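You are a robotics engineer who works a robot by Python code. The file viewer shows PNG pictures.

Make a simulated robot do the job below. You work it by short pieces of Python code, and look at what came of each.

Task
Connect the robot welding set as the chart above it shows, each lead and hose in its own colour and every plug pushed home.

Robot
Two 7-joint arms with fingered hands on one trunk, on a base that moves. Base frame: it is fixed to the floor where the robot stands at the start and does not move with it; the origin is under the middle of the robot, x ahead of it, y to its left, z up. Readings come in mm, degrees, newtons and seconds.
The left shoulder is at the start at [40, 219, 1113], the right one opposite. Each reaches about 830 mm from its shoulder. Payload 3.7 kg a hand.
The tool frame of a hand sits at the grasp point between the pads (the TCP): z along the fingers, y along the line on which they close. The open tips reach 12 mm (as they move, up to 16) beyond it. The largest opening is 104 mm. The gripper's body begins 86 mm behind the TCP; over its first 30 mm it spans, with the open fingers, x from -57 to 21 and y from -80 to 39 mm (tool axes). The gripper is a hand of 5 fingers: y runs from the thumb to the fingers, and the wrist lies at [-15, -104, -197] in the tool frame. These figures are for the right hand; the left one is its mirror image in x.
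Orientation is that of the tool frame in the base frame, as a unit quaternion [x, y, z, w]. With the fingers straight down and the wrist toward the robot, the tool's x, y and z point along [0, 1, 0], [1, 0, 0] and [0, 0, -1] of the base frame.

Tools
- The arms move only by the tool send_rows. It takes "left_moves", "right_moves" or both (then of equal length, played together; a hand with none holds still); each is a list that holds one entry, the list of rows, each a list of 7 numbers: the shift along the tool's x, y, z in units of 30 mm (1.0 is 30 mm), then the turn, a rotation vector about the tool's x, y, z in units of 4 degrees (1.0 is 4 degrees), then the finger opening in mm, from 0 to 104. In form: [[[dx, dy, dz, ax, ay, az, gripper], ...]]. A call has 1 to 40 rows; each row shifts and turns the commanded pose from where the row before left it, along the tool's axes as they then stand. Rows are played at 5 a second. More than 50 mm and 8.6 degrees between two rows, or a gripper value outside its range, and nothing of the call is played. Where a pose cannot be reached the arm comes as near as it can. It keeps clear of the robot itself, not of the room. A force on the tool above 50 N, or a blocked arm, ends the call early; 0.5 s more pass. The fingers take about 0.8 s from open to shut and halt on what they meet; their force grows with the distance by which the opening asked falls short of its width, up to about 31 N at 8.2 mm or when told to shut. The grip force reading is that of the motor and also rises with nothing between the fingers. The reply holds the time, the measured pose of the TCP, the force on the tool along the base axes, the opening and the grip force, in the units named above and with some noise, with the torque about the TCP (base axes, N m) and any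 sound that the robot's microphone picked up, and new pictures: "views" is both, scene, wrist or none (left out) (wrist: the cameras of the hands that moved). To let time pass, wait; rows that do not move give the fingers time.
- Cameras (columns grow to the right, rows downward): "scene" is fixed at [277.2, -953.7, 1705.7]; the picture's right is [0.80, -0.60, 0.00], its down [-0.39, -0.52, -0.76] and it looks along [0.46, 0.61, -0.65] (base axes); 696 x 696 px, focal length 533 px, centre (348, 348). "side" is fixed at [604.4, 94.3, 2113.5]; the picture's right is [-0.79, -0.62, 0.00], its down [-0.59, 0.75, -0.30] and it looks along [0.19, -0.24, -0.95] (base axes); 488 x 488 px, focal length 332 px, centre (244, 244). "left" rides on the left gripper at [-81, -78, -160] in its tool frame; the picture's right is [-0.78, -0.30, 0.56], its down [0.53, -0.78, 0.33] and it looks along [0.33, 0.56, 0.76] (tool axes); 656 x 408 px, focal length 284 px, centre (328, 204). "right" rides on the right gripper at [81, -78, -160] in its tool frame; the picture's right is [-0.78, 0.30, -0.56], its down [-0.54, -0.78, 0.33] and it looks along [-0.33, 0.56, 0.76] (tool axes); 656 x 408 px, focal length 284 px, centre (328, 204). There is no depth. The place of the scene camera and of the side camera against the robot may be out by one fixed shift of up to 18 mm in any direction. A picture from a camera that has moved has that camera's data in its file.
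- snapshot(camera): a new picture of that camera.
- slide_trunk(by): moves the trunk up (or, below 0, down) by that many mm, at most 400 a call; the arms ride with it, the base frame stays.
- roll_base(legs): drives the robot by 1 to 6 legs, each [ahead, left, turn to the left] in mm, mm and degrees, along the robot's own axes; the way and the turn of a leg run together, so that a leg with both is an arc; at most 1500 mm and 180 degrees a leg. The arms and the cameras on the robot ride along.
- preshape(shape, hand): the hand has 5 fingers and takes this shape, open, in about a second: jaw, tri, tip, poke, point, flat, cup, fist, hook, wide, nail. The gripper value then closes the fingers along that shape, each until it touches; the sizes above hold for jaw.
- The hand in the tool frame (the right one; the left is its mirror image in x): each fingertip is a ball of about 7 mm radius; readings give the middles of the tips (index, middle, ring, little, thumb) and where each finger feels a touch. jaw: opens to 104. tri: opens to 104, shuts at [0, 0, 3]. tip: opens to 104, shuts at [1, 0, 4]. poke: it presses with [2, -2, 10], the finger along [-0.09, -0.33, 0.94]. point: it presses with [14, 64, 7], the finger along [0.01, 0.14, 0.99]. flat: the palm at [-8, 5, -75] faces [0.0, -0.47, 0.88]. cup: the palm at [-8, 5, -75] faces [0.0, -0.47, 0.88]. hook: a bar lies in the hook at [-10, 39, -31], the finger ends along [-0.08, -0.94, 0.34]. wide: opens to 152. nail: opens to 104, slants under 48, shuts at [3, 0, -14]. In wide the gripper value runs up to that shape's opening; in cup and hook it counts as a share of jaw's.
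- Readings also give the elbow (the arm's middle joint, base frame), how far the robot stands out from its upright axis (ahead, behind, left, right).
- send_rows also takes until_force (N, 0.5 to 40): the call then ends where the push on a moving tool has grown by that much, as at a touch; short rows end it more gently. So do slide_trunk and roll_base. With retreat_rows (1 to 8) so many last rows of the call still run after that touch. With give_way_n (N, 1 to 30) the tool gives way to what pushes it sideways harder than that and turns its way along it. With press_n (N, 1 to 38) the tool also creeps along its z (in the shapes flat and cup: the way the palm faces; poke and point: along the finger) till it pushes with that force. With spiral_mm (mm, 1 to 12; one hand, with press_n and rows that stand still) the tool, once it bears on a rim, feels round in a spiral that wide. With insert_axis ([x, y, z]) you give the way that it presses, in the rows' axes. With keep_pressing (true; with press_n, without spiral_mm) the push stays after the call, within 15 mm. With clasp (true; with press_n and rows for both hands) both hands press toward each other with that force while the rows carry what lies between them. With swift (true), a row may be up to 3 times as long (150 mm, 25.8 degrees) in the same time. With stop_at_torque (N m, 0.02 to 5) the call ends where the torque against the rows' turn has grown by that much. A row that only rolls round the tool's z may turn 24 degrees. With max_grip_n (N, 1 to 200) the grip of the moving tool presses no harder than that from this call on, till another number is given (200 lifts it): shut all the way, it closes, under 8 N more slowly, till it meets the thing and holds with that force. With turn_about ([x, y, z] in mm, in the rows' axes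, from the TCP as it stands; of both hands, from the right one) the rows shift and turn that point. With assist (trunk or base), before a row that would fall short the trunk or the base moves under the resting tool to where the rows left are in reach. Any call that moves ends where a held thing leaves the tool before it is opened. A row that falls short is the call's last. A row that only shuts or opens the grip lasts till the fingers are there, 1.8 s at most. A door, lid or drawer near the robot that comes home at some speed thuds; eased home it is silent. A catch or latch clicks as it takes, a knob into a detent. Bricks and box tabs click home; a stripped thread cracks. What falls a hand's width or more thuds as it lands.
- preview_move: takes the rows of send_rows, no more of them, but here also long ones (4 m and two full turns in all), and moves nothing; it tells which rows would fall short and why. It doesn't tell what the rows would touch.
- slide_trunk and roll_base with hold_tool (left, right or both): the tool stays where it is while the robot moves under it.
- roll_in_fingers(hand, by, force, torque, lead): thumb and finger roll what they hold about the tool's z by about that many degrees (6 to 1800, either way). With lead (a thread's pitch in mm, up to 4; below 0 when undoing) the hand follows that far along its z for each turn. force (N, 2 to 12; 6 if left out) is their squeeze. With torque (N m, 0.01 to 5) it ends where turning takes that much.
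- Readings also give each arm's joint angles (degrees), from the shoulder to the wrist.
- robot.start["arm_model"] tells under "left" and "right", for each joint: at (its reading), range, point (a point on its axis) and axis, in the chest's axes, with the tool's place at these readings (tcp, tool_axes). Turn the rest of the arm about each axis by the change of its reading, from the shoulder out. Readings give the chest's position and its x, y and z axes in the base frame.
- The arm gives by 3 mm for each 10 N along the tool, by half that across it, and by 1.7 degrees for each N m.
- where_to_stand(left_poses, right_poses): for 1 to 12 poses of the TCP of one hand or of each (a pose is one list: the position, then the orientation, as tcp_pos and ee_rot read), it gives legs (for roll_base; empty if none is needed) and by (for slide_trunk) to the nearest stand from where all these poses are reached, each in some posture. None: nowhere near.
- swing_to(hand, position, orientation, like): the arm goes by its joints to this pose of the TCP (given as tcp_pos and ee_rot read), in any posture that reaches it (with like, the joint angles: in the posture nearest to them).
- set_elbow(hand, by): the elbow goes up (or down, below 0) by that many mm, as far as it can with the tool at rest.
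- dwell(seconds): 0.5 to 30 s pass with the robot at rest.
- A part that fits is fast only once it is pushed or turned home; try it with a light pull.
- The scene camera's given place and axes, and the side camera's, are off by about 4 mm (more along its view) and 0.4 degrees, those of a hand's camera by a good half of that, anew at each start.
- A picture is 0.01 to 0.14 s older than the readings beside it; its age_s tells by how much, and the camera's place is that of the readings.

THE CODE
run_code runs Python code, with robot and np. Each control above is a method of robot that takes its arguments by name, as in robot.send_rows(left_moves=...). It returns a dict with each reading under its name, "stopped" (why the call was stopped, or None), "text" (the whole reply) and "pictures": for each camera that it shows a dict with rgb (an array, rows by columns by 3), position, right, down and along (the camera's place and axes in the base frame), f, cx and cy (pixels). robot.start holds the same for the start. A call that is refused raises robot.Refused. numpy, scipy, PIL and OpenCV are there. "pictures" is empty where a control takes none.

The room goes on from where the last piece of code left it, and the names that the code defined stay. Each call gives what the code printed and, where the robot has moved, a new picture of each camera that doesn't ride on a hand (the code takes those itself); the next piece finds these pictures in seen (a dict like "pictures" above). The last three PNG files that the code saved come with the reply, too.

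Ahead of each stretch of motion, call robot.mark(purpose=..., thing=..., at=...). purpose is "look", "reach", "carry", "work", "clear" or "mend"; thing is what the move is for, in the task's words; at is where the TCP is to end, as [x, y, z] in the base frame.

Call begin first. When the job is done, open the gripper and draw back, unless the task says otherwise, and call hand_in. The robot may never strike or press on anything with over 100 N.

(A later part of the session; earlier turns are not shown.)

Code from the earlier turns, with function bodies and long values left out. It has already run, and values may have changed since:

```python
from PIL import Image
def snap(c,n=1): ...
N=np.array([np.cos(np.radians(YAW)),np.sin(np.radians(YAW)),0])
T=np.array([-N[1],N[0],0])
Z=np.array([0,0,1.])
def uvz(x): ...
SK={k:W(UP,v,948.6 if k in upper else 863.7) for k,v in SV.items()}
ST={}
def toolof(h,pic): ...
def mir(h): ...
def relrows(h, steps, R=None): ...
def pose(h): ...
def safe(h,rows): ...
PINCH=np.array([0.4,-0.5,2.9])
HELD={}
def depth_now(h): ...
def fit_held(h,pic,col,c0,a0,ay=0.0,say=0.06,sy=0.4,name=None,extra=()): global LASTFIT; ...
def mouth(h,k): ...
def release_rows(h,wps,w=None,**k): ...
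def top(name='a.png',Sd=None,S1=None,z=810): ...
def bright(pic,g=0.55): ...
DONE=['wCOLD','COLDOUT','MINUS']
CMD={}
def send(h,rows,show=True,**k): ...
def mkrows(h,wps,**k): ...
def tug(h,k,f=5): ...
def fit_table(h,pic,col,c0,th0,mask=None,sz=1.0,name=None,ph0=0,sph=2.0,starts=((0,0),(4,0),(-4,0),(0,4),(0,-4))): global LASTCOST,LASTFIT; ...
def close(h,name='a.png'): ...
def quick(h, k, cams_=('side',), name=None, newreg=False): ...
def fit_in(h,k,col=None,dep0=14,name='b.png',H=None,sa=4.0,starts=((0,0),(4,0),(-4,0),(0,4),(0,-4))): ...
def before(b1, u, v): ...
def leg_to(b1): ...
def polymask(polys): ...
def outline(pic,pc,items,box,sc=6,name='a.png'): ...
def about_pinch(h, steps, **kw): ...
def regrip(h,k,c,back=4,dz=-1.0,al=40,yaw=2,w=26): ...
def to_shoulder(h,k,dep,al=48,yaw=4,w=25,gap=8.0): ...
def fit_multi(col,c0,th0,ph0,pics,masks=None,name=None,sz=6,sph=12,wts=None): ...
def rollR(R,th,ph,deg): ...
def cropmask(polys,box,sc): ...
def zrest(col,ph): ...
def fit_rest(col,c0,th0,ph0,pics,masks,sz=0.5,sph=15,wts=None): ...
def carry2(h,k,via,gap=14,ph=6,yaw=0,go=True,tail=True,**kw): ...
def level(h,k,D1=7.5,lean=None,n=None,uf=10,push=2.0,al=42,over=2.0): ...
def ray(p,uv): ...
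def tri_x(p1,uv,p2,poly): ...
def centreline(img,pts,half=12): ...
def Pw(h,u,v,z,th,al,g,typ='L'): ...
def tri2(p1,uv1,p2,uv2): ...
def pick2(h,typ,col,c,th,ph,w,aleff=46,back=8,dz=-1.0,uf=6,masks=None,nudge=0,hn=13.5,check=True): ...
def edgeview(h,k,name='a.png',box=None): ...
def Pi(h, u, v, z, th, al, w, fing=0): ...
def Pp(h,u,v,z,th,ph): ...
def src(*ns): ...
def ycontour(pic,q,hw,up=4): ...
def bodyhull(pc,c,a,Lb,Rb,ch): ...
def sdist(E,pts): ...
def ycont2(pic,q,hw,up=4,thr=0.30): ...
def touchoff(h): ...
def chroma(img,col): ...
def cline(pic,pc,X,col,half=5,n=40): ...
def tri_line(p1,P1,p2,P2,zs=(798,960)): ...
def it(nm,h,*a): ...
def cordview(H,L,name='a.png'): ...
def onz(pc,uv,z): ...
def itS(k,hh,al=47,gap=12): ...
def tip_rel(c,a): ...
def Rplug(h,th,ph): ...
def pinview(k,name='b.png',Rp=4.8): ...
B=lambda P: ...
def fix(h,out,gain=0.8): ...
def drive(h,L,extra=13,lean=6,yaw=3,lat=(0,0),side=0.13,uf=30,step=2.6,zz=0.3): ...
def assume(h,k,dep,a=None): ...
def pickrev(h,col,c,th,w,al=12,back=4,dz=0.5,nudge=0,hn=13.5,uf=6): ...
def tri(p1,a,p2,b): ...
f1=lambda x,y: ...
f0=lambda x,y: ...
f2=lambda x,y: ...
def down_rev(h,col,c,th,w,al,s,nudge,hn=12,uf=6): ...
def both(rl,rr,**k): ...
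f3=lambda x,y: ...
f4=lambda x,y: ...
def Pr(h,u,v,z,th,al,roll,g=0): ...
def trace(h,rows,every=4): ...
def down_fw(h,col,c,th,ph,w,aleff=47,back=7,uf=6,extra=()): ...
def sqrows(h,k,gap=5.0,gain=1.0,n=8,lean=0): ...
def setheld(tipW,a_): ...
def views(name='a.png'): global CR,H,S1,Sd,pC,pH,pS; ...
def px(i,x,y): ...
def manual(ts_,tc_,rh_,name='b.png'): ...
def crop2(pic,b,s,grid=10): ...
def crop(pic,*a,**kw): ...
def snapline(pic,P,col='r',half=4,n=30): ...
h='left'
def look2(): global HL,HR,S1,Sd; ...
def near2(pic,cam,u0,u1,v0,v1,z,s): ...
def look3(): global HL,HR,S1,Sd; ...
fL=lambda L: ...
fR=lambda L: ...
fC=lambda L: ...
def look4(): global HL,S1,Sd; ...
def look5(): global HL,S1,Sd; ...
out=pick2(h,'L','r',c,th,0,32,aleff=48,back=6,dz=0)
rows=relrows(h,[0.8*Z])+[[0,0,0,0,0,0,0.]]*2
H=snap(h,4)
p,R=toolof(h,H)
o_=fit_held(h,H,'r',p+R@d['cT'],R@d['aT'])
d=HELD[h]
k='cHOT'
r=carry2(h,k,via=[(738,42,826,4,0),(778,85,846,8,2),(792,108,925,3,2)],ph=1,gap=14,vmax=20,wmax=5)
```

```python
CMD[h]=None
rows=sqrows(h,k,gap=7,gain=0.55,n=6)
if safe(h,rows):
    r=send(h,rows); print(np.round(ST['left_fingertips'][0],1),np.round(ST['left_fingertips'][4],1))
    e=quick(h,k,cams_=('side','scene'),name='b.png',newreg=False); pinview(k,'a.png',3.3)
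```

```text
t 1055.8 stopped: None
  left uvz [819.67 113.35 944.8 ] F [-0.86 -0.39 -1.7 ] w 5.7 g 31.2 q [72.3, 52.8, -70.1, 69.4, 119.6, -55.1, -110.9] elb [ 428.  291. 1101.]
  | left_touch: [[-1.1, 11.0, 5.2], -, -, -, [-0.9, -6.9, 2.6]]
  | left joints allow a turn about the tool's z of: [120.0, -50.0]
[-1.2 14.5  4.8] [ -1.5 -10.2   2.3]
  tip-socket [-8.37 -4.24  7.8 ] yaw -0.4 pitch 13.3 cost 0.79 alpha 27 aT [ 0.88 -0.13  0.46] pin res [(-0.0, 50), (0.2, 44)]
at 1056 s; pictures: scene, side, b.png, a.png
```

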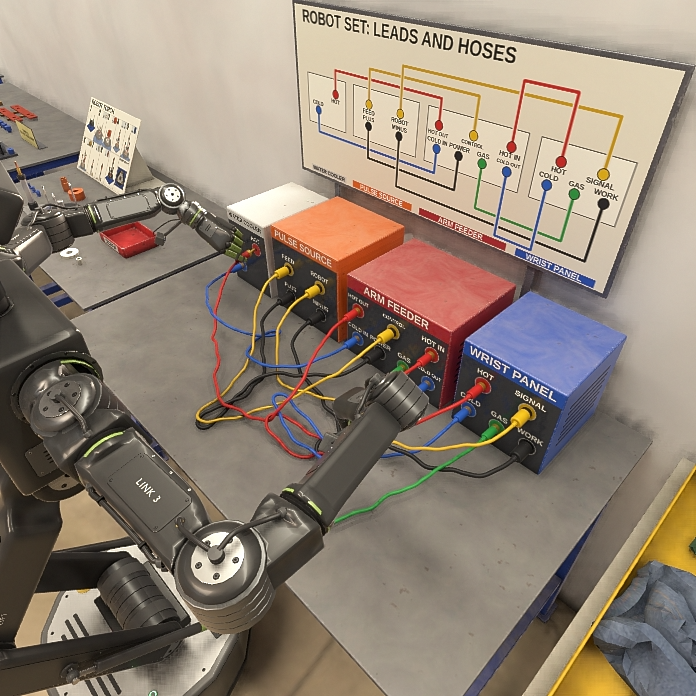

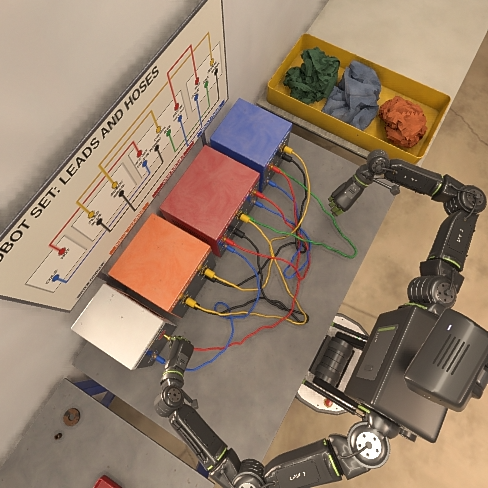

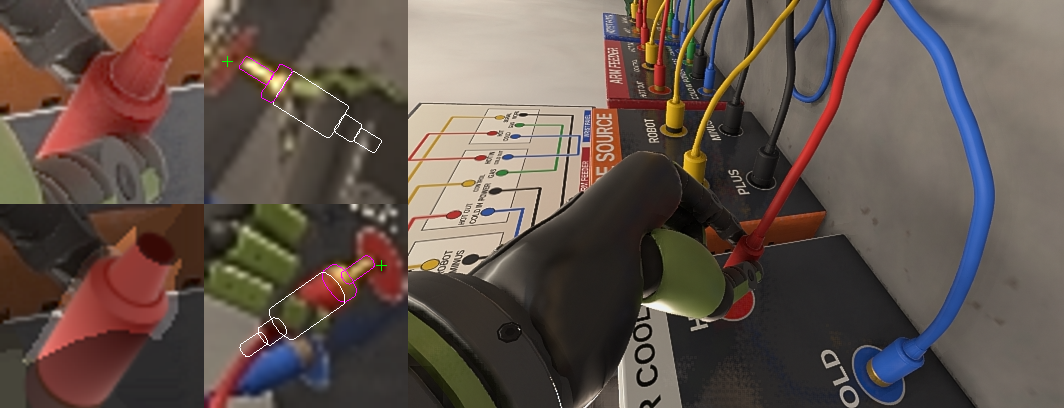

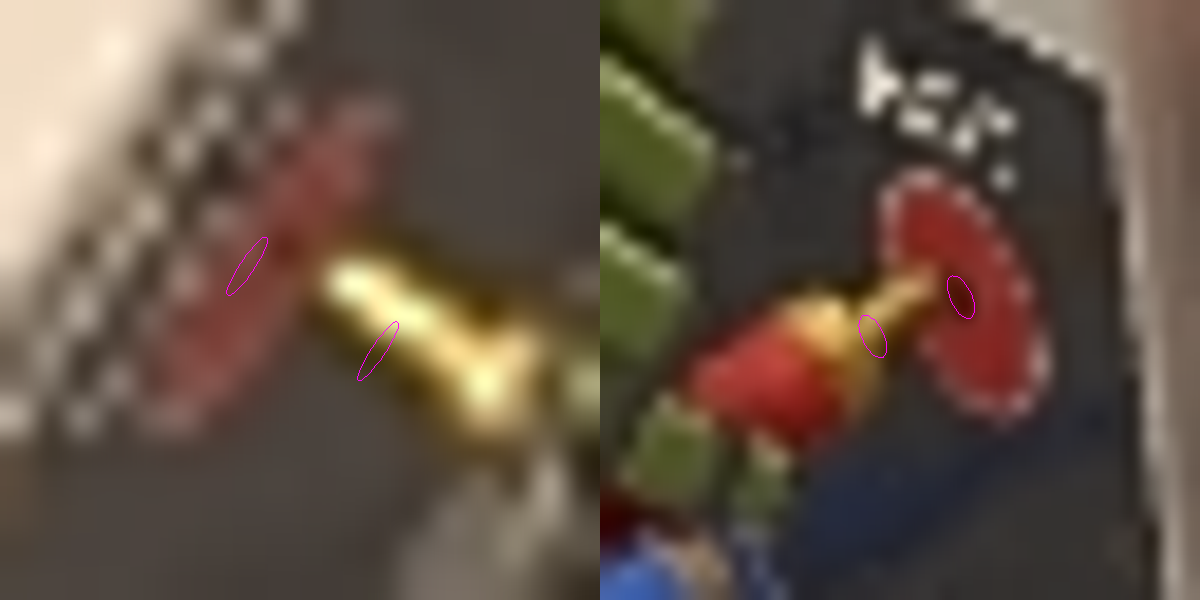

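```python
CMD[h]=None
r=about_pinch(h,[(3.5*w,2.8*w,-7.0*w,0,0) for w in (0.2,0.55,0.85,1,1)])
print(np.round(ST['left_fingertips'][0],1),np.round(ST['left_fingertips'][4],1))
e=quick(h,k,cams_=('side','scene'),name='b.png',newreg=False); pinview(k,'a.png',3.3)
```

```text
t 1057.5 stopped: None
  left uvz [820.47 114.86 937.7 ] F [-0.35 -0.36 -0.3 ] w 5.7 g 30.9 q [71.4, 52.3, -69.8, 68.4, 119.8, -54.9, -112.1] elb [ 431.  290. 1101.]
  | left_touch: [[-1.1, 10.6, 5.3], -, -, -, [-0.1, -6.2, 2.8]]
  | left joints allow a turn about the tool's z of: [110.0, -100.0]
[-0.4 14.   5.2] [ -1.5 -10.2   2.3]
  tip-socket [-7.14 -3.46  1.09] yaw 0.1 pitch 13.6 cost 0.74 alpha 27 aT [ 0.88 -0.14  0.45] pin res [(0.0, 52), (-0.0, 50)]
at 1058 s; pictures: scene, side, b.png, a.png
```

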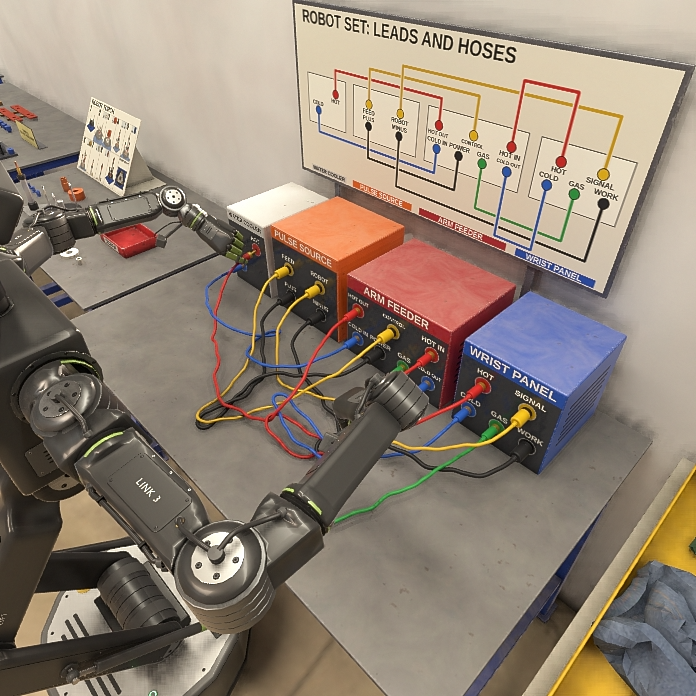

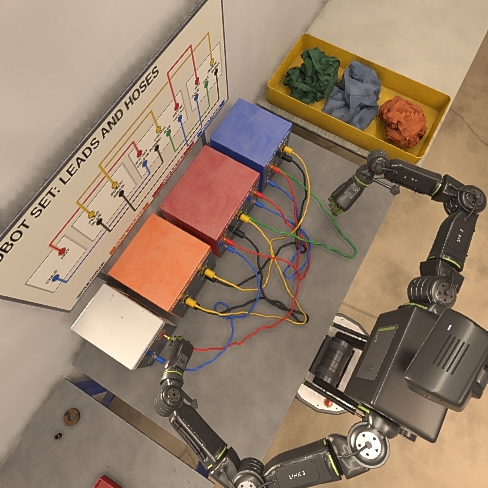

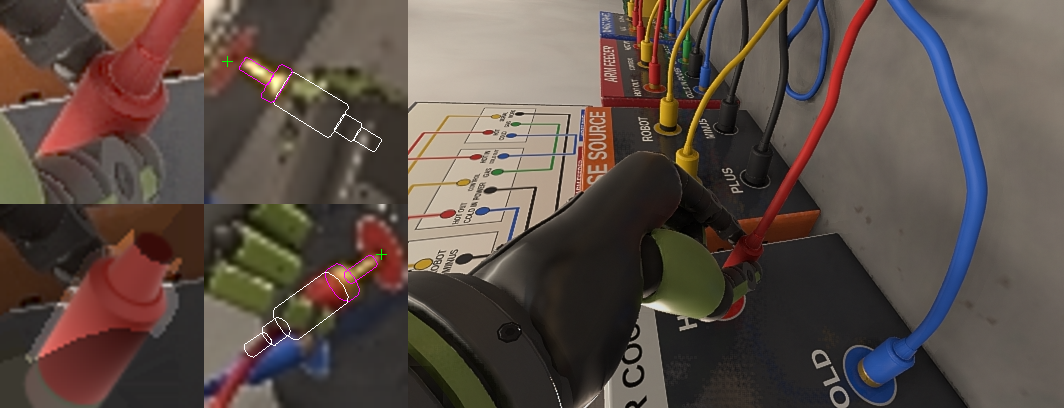

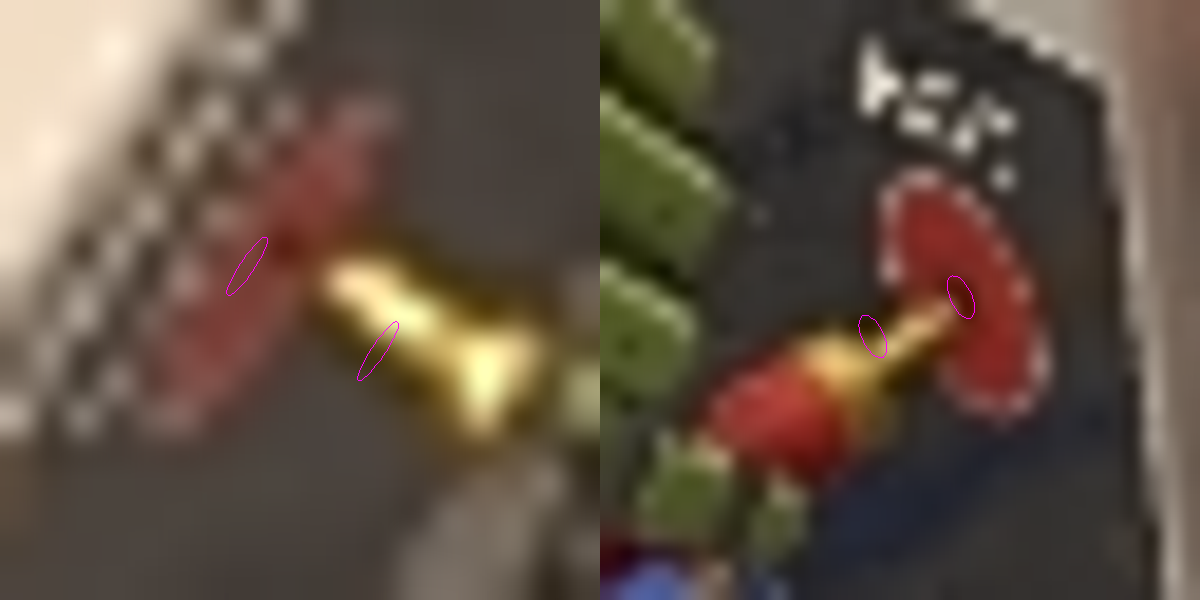

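```python
r=about_pinch(h,[(4.5*w,3.6*w,-1.2*w,0,0) for w in (0.3,0.7,1,1)])
print(np.round(ST['left_fingertips'][0],1),np.round(ST['left_fingertips'][4],1))
e=quick(h,k,cams_=('side','scene'),name='b.png',newreg=False); pinview(k,'a.png',3.3)
```

```text
t 1058.8 stopped: None
  left uvz [826.28 120.06 937.3 ] F [ 0.59 -0.88 -0.8 ] w 5.7 g 30.6 q [71.5, 51.3, -69.4, 65.9, 120.2, -56.0, -113.5] elb [ 433.  283. 1093.]
  | left_touch: [[-1.0, 11.2, 5.2], -, -, -, [0.5, -6.7, 2.4]]
  | left joints allow a turn about the tool's z of: [110.0, -100.0]
[-0.4 14.   5.2] [ -1.5 -10.2   2.3]
  tip-socket [-2.    1.44  0.38] yaw 0.5 pitch 14.1 cost 0.74 alpha 26 aT [ 0.88 -0.15  0.44] pin res [(0.1, 40), (-0.0, 41)]
at 1059 s; pictures: scene, side, b.png, a.png
```

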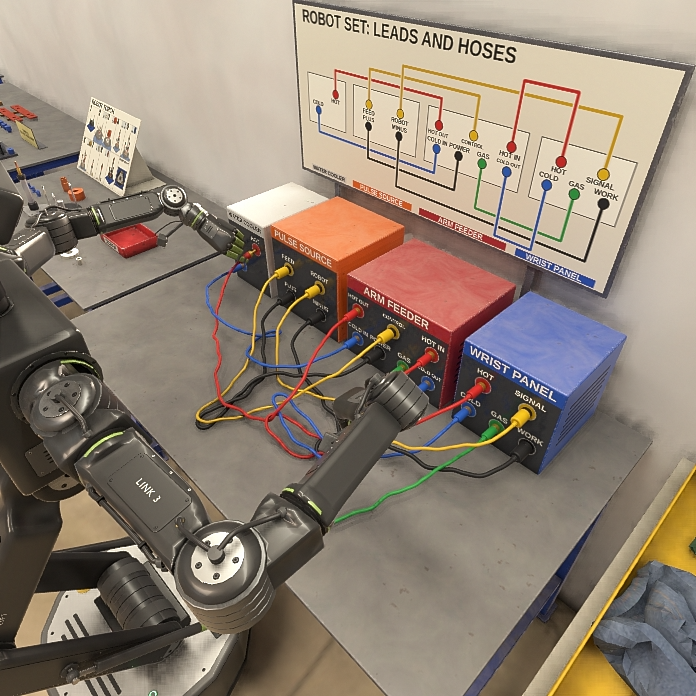

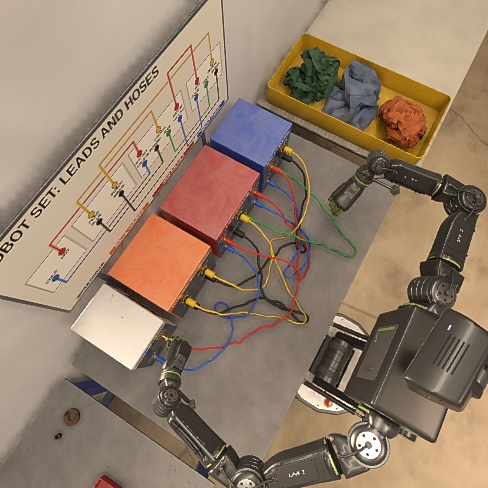

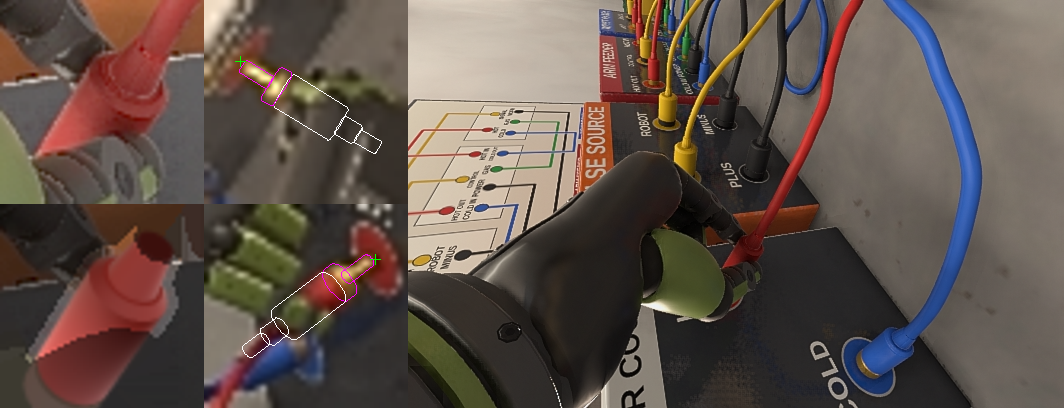

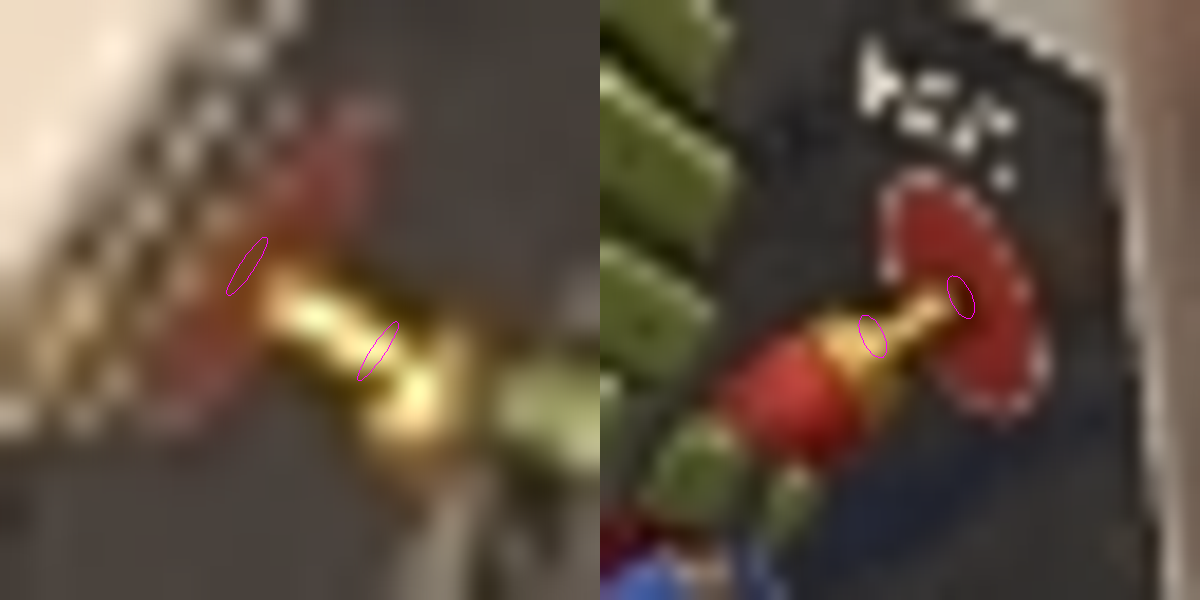

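```python
d=HELD[h]; p,R=pose(h); d['S']=SK[k].copy(); d['tipT']=R.T@(SK[k]+e[0]*N+e[1]*T+e[2]*Z-p)
robot.mark(purpose="work",thing="push red plug into the cooler's HOT socket",at=list(p+16*N+10*Z))
r=about_pinch(h,[(0.4,-0.8,0,0,0),(1.0,-1.3,-0.1,0,0),(2.4,-1.3,-0.1,0,0),(3.8,-1.3,0.2,0,0),(5.2,-1.3,0.6,0,0),(6.6,-1.3,1.2,0,0),(8.0,-1.3,2.0,0,0)],until_force=4)
depth_now(h); mouth(h,k)
e=quick(h,k,cams_=('side','scene'),name='b.png',newreg=False); pinview(k,'a.png',3.3)
```

```text
t 1060.6 stopped: stopped in row 7 (left hand): the force on the tool changed by as much as was asked; the commanded pose now lies on the row's line, as far along as the tool got
  left uvz [830.32 119.35 937.7 ] F [-2.24  2.2  -1.2 ] w 5.3 g 30.9 q [71.7, 50.6, -69.2, 64.9, 119.9, -56.3, -113.5] elb [ 436.  282. 1097.]
  | left_touch: [[-1.2, 10.5, 5.0], -, -, -, [1.0, -6.0, 2.8]]
  | left joints allow a turn about the tool's z of: [110.0, -60.0]
  | stopped in row 7 (left hand): the force on the tool changed by as much as was asked; the commanded pose now lies on the row's line, as far along as the tool got
  depth/offset by hand pose [2.48 1.91 2.78]
  F [-2.24  2.2  -1.2 ] moment about mouth [-0.051, -0.025, 0.004] tips [[-0.7, 13.7, 5.0], [1.4, -10.2, 2.1]]
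  tip-socket [ 2.36 -0.65  4.25] yaw -2.8 pitch 15.4 cost 0.80 alpha 25 aT [ 0.9  -0.09  0.43] pin res [(-0.5, 26), (0.2, 22)]
at 1061 s; pictures: scene, side, b.png, a.png
```

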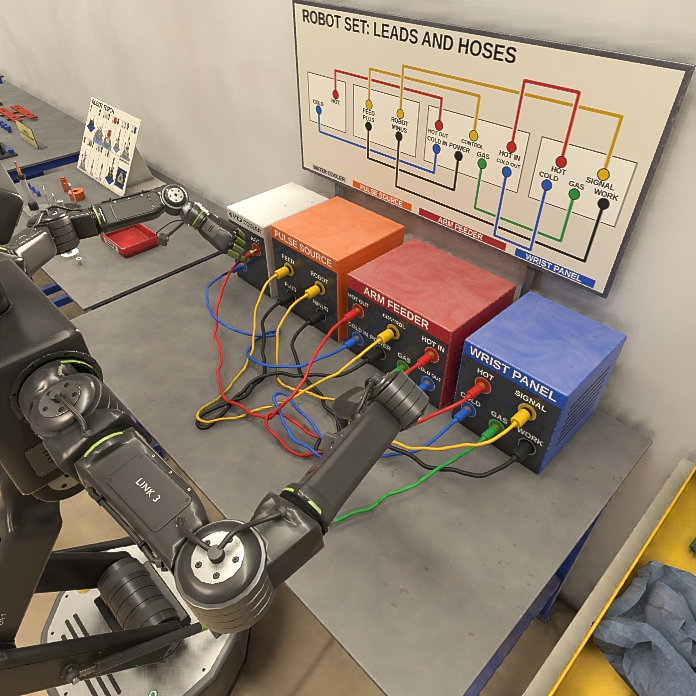

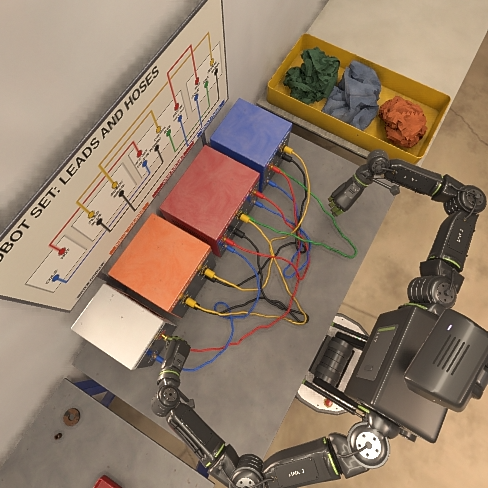

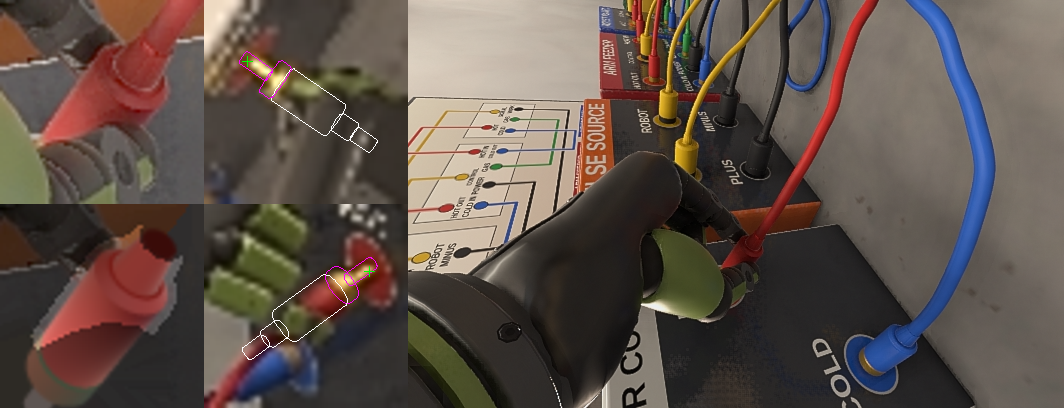

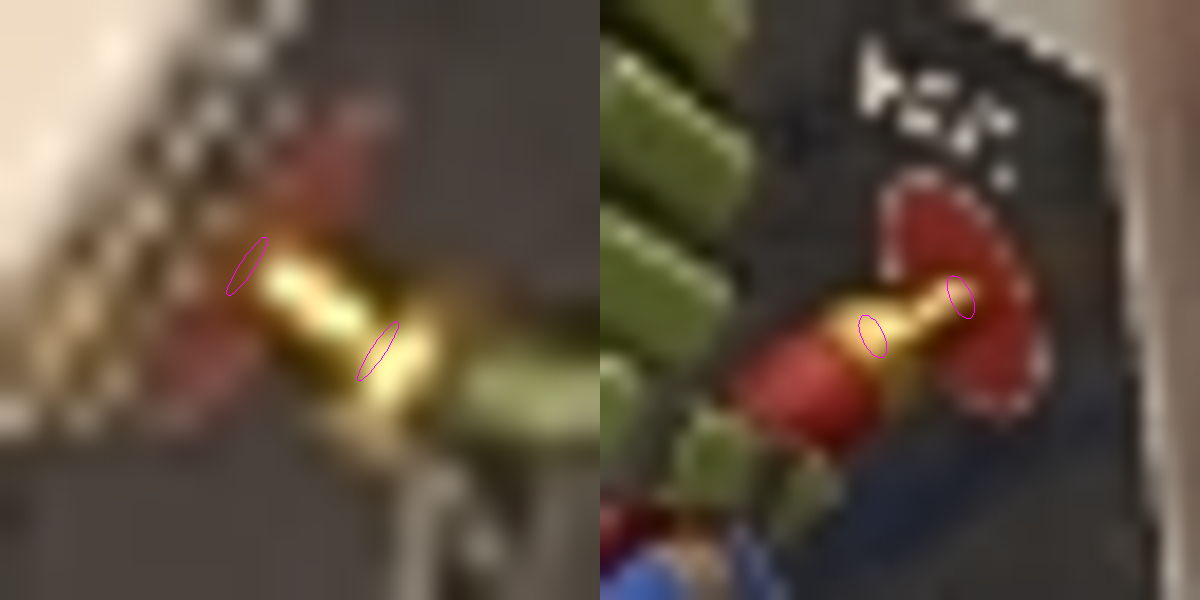

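```python
r=about_pinch(h,[(0.6,0,1.5,1.2,0),(1.0,-0.2,3.5,2.6,0),(1.3,-0.5,5.5,4.0,0),(1.7,-0.8,7.5,5.0,0),(2.3,-1.0,9.3,5.5,0),(3.3,-1.2,10.5,5.5,0),(4.8,-1.2,11.0,5.5,0)],until_force=6)
depth_now(h); mouth(h,k)
x,c,a=fit_in(h,k,dep0=5,name='b.png',sa=8.0); pinview(k,'a.png',3.3)
```

```text
t 1062.8 stopped: stopped in row 7 (left hand): the force on the tool changed by as much as was asked; the commanded pose now lies on the row's line, as far along as the tool got
  left uvz [831.02 116.13 946.2 ] F [-0.81 -0.8  -2.9 ] w 5.3 g 31.2 q [72.6, 52.0, -70.4, 69.3, 116.2, -51.9, -104.8] elb [ 431.  288. 1103.]
  | left_touch: [[-1.7, 10.3, 5.1], -, -, -, [0.1, -5.8, 2.8]]
  | left joints allow a turn about the tool's z of: [120.0, -40.0]
  | stopped in row 7 (left hand): the force on the tool changed by as much as was asked; the commanded pose now lies on the row's line, as far along as the tool got
  depth/offset by hand pose [3.57 3.15 9.65]
  F [-0.81 -0.8  -2.9 ] moment about mouth [-0.018, -0.032, 0.054] tips [[-0.7, 13.7, 5.0], [0.0, -11.0, 1.8]]
  in socket: depth 4.3 yaw 1.7 pitch 4.3 dv 0.4 dz 0.7 cost 0.81 pinch-centre [-2.44 -0.66 -1.25]
at 1063 s; pictures: scene, side, b.png, a.png
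```

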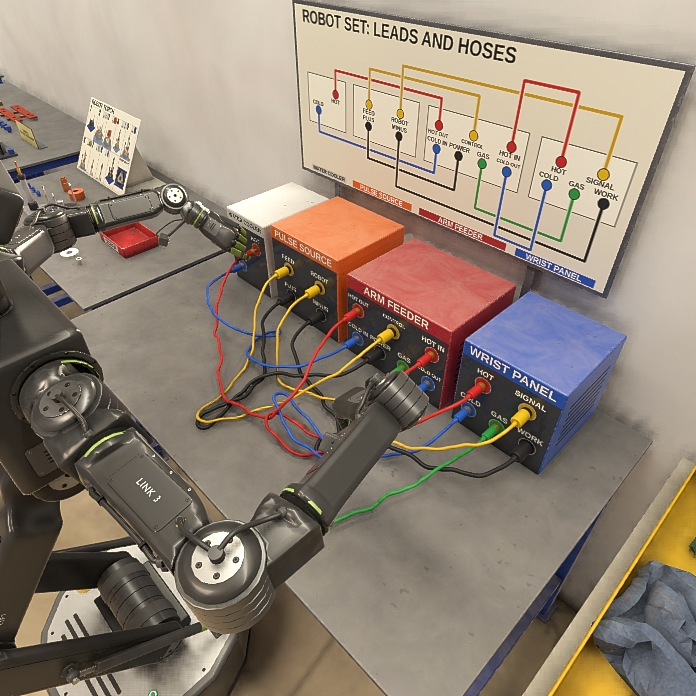

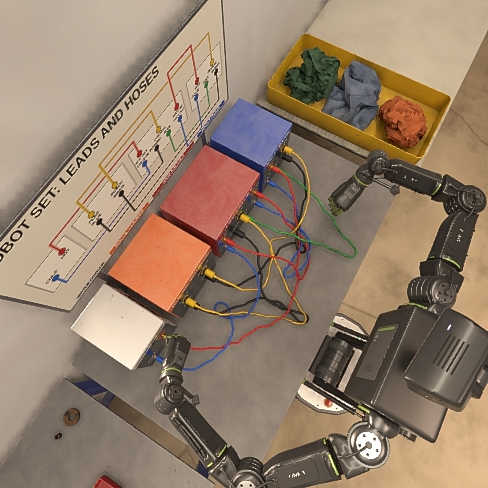

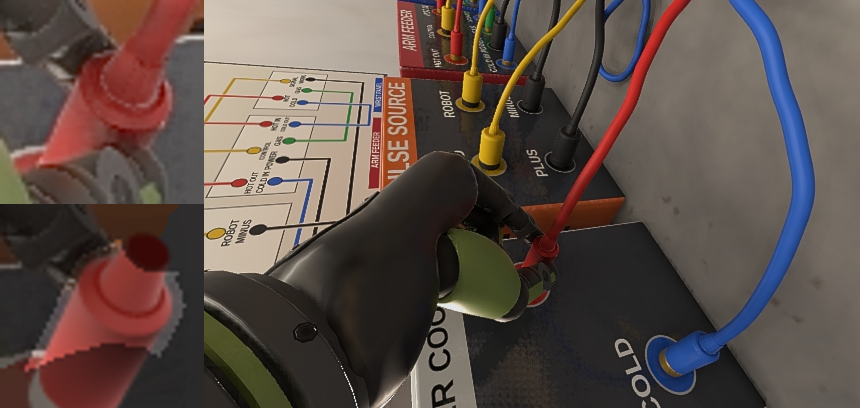

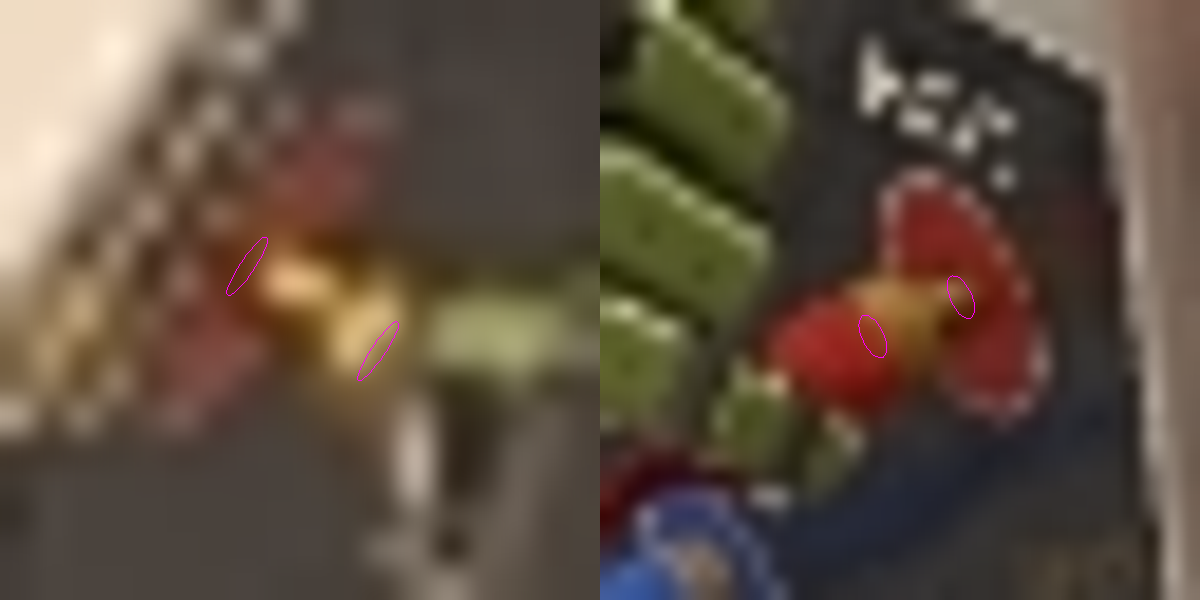

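```python
assume(h,k,4.3,a=a)
r=about_pinch(h,[(1.2,0.4,1.4,0,0),(2.6,0.8,2.4,0,0),(4.0,0.9,2.7,0,1.5),(4.8,0.9,2.8,0,4),(5.1,0.9,2.9,0,6.5),(5.3,0.9,3.0,0,8)],until_force=11)
depth_now(h); mouth(h,k)
x,c,a=fit_in(h,k,dep0=8,name='b.png',sa=6.0); pinview(k,'a.png',3.3)
p,R=pose(h); print('alpha',np.degrees(np.arcsin((R.T@N)[2])),'aT',R.T@N)
```

```text
t 1064.6 stopped: None
  left uvz [834.28 118.84 946.5 ] F [-3.65 -1.75 -4.3 ] w 5.7 g 30.6 q [68.1, 54.6, -67.6, 74.4, 115.9, -43.8, -109.8] elb [ 416.  298. 1087.]
  | left_touch: [[-0.6, 10.5, 5.3], -, -, -, [1.0, -6.0, 3.3]]
  | left joints allow a turn about the tool's z of: [190.0, -120.0]
  depth/offset by hand pose [6.96 1.82 6.44]
  F [-3.65 -1.75 -4.3 ] moment about mouth [-0.059, -0.012, 0.07] tips [[-0.7, 13.7, 5.0], [1.0, -11.0, 1.4]]
  in socket: depth 8.4 yaw -0.2 pitch 3.3 dv 0.6 dz 1.0 cost 0.95 pinch-centre [-2.3  -0.62 -0.58]
alpha 48.35574871723483 aT [ 0.66 -0.05  0.75]
at 1065 s; pictures: scene, side, b.png, a.png
```

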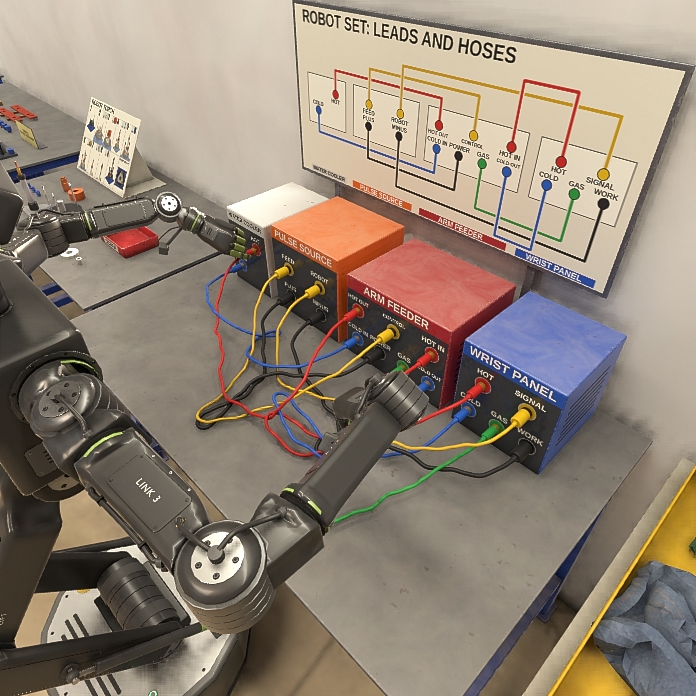

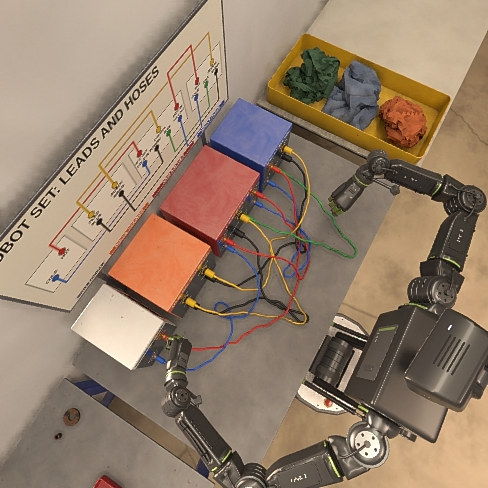

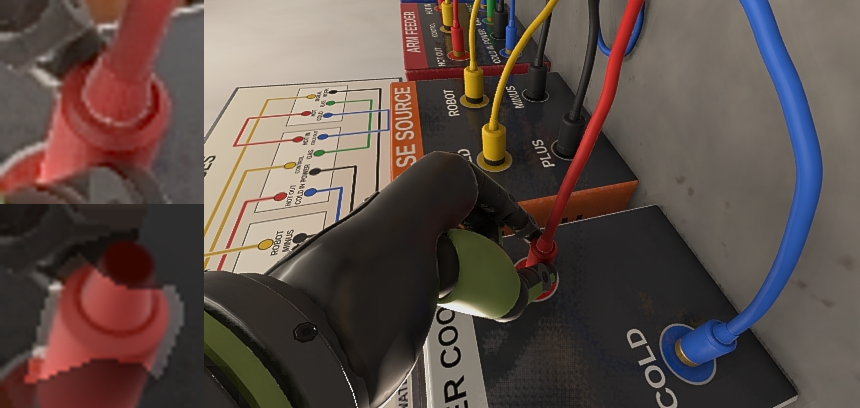

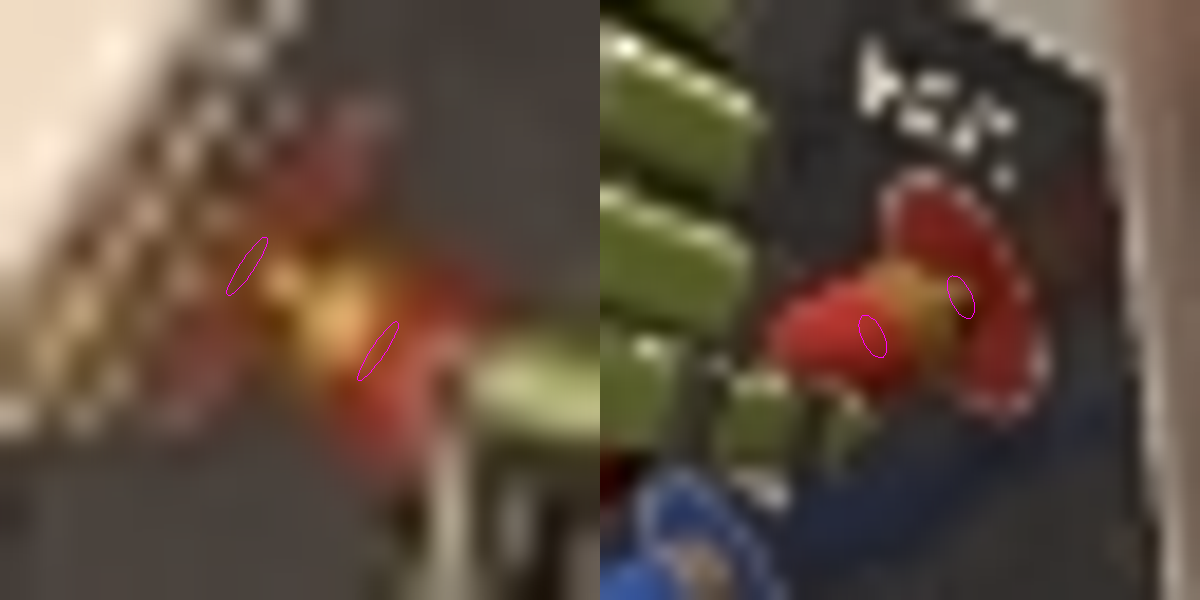

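```python
assume(h,k,8.0)
r,sn=drive(h,6.0,extra=11,lean=2,yaw=3,step=2.3,lat=(-0.3,-0.7)); print('snap',sn)
x,c,a=fit_in(h,k,dep0=14,name='b.png',sa=4.0); pinview(k,'a.png',3.3)
```

```text
t 1066.5 stopped: None
  left uvz [845.24 119.35 947.6 ] F [-16.19  -0.45  -2.1 ] w 8.7 g 31.1 q [67.2, 51.5, -64.5, 68.0, 119.2, -48.2, -118.4] elb [ 427.  288. 1083.]
  | left_touch: [[-2.2, 13.2, 4.7], -, -, -, [-2.8, -3.0, 2.3]]
  | left joints allow a turn about the tool's z of: [190.0, -360.0]
  | heard: snap
  depth/offset by hand pose [18.43 -2.31  2.48]
  F [-16.19  -0.45  -2.1 ] moment about mouth [0.013, 0.011, -0.071] tips [[-1.4, 15.5, 4.6], [-3.1, -8.4, 1.2]]
snap True
  in socket: depth 14.3 yaw 0.8 pitch 1.6 dv -0.0 dz 0.2 cost 0.89 pinch-centre [-0.01 -0.16 -1.17]
at 1067 s; pictures: scene, side, b.png, a.png
```

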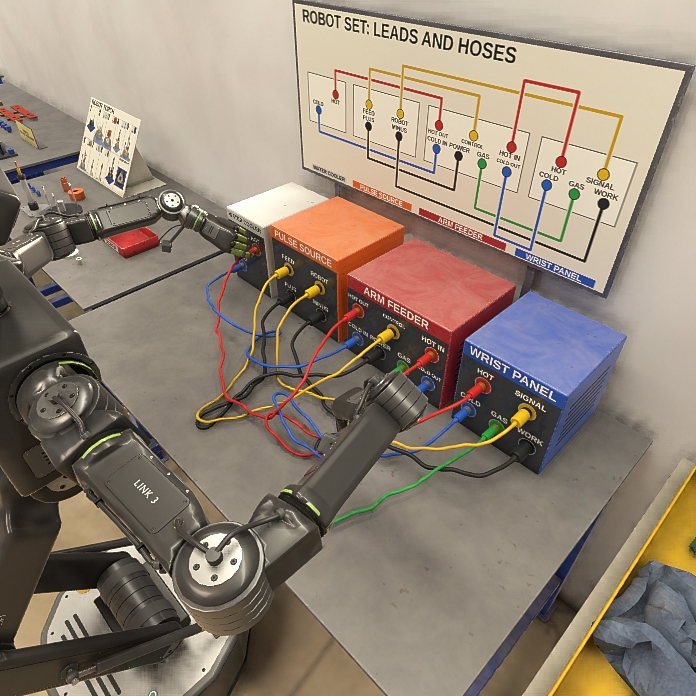

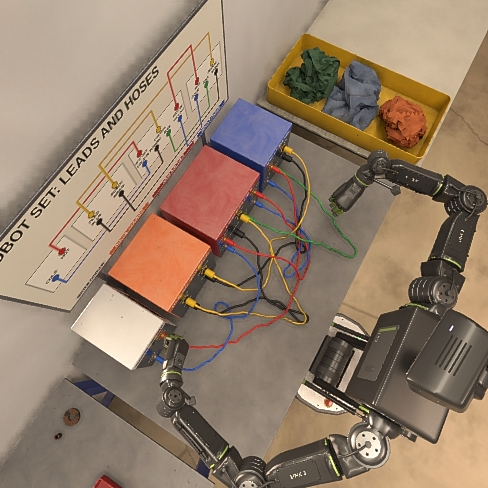

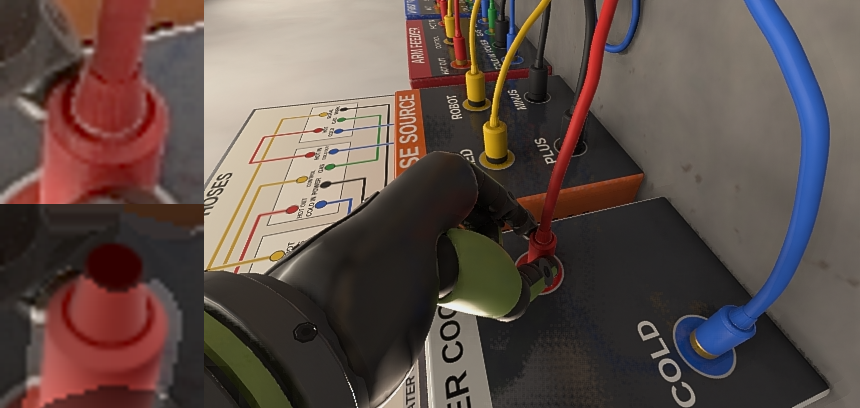

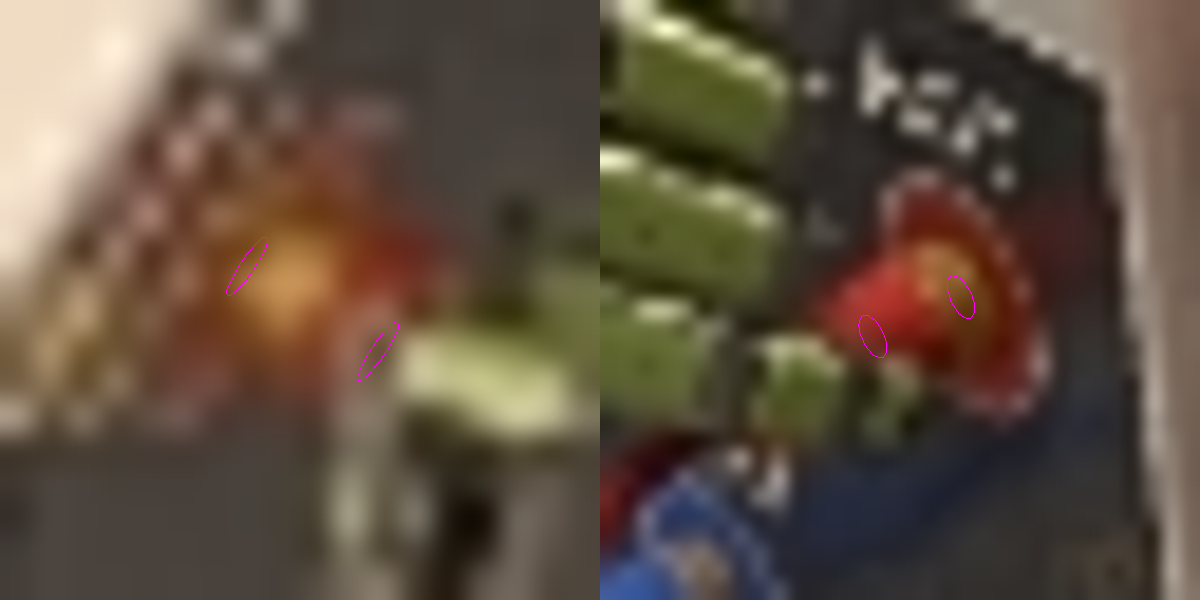

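```python
r,dep=tug(h,k)
x,c,a=fit_in(h,k,dep0=14,name='b.png',sa=4.0); pinview(k,'a.png',3.3)
```

```text
pull L 12.2 F [ 6.99 -0.49 -2.4 ] None []
  depth/offset by hand pose [16.32 -1.44  2.49]
  in socket: depth 14.2 yaw 1.2 pitch 1.1 dv -0.1 dz 0.6 cost 0.84 pinch-centre [-1.5  -0.69 -1.17]
at 1068 s; pictures: scene, side, b.png, a.png
```

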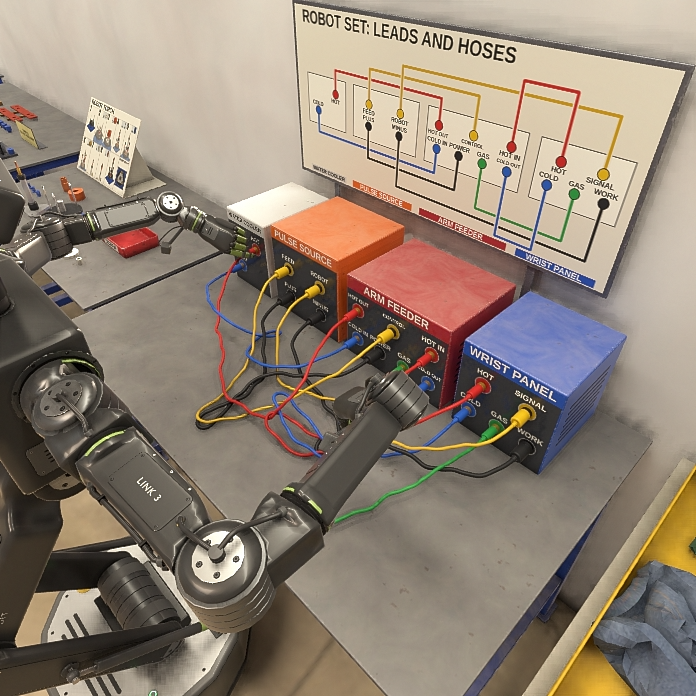

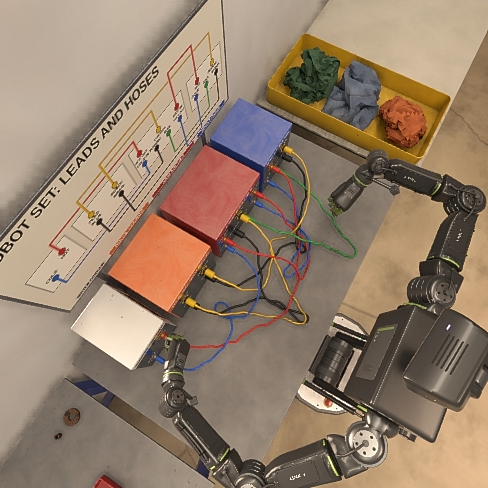

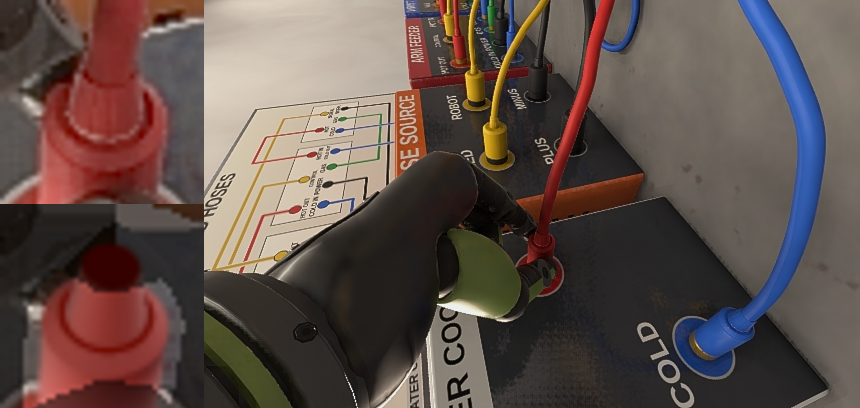

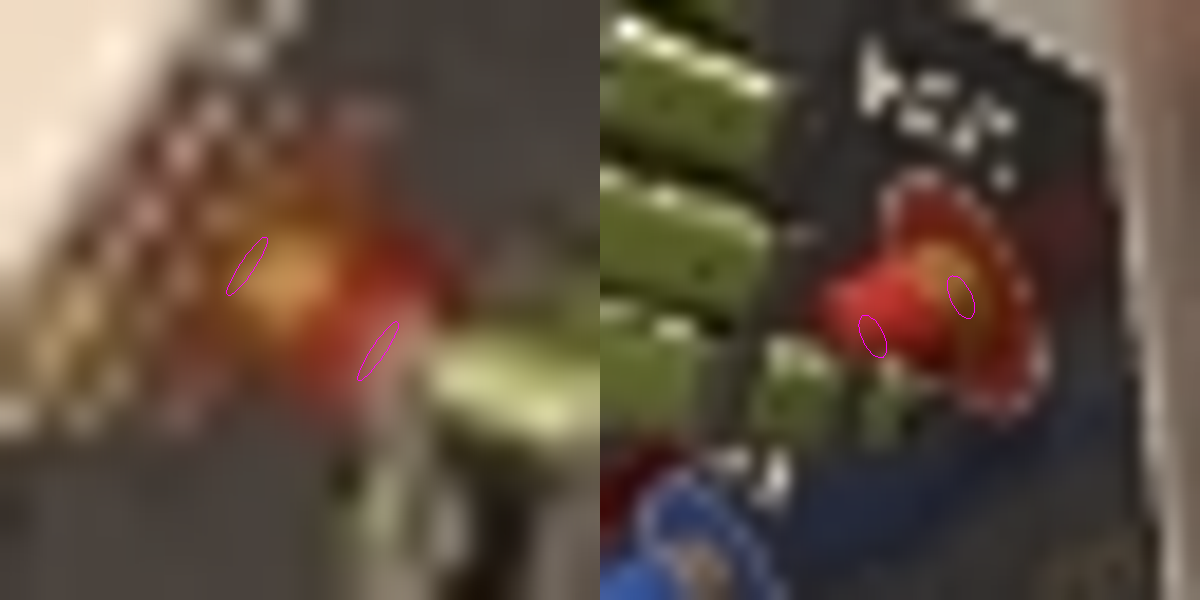

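```python
DONE.append('cHOT'); CMD.clear()
wl=[Pw('left',720,125,1040,-5,40,40),Pw('left',580,120,1060,-15,30,50)]
rl=release_rows('left',wl,w=34); trace('left',rl,4)
rr=[[0,0,0,0,0,0,30.]]*3+mkrows('right',[Pw('right',465,-620,1030,-10,10,50)],vmax=20); trace('right',rr,4)
if safe('left',rl) and safe('right',rr):
    robot.mark(purpose="clear",thing="red plug in the cooler's HOT socket",at=list(wl[-1][0])); send('left',rl[:1],show=False)
    r=both(rl[1:],rr)
    HL=snap('left',6); HR=snap('right',6); Image.fromarray(np.hstack([HL['rgb'],HR['rgb']])).save('b.png'); Sd,S1=top('a.png',Sd=snap('side',10),S1=snap('scene',12))
    print(r['text'][-300:])
```

```text
3 [ 794.  120. 1002.] [  71.   63.  -66.   86.  115.  -48. -103.] e0 [ 388.  325. 1114.]
    7 [ 654.  122. 1052.] [ 79.  79. -65. 108. 120. -63. -87.] e0 [ 311.  360. 1151.]
    10 [ 579.  120. 1063.] [ 80.  87. -63. 116. 127. -70. -86.] e0 [ 270.  367. 1160.]
    3 [ 563. -581.  988.] [ 106.   92. -100.  100.  -56.   77.  103.] e0 [ 241. -704. 1158.]
    7 [ 499. -606. 1017.] [109. 104. -95. 106. -56.  87. 103.] e0 [ 181. -699. 1140.]
    10 [ 465. -619. 1033.] [111. 109. -91. 108. -56.  93. 103.] e0 [ 153. -693. 1129.]
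t 1074.3 stopped: None
  left uvz [ 574.85  118.51 1062.3 ] F [-0.41 -0.05  0.3 ] w 48.9 g 0.0 q [76.9, 86.5, -58.3, 115.4, 128.0, -71.7, -85.9] elb [ 267.  366. 1151.]
  right uvz [ 464.11 -620.51 1032.6 ] F [ 0.4   0.76 -0.4 ] w 48.9 g 0.0 q [110.2, 108.0, -88.9, 107.2, -54.8, 94.1, 103.9] elb [ 156. -696. 1121.]
  | left joints allow a turn about the tool's z of: [140.0, -60.0]
  | right joints allow a turn about the tool's z of: [70.0, -50.0]
llow a turn about the tool's z of: [70.0, -50.0]
trunk travel left (down, up): [-388.0, 83.0]
robot x, y, heading: [209.1, -144.1, 7.4]
stands out: [409.0, 353.0, 599.0, 603.0]
chest position: [210.4, -145.3, 1149.6]
chest axes: [[0.9918, 0.1275, 0.0], [-0.1275, 0.9918, 0.0004], [0.0, -0.0004, 1.0]]
at 1074 s; pictures: scene, side, b.png, a.png
```

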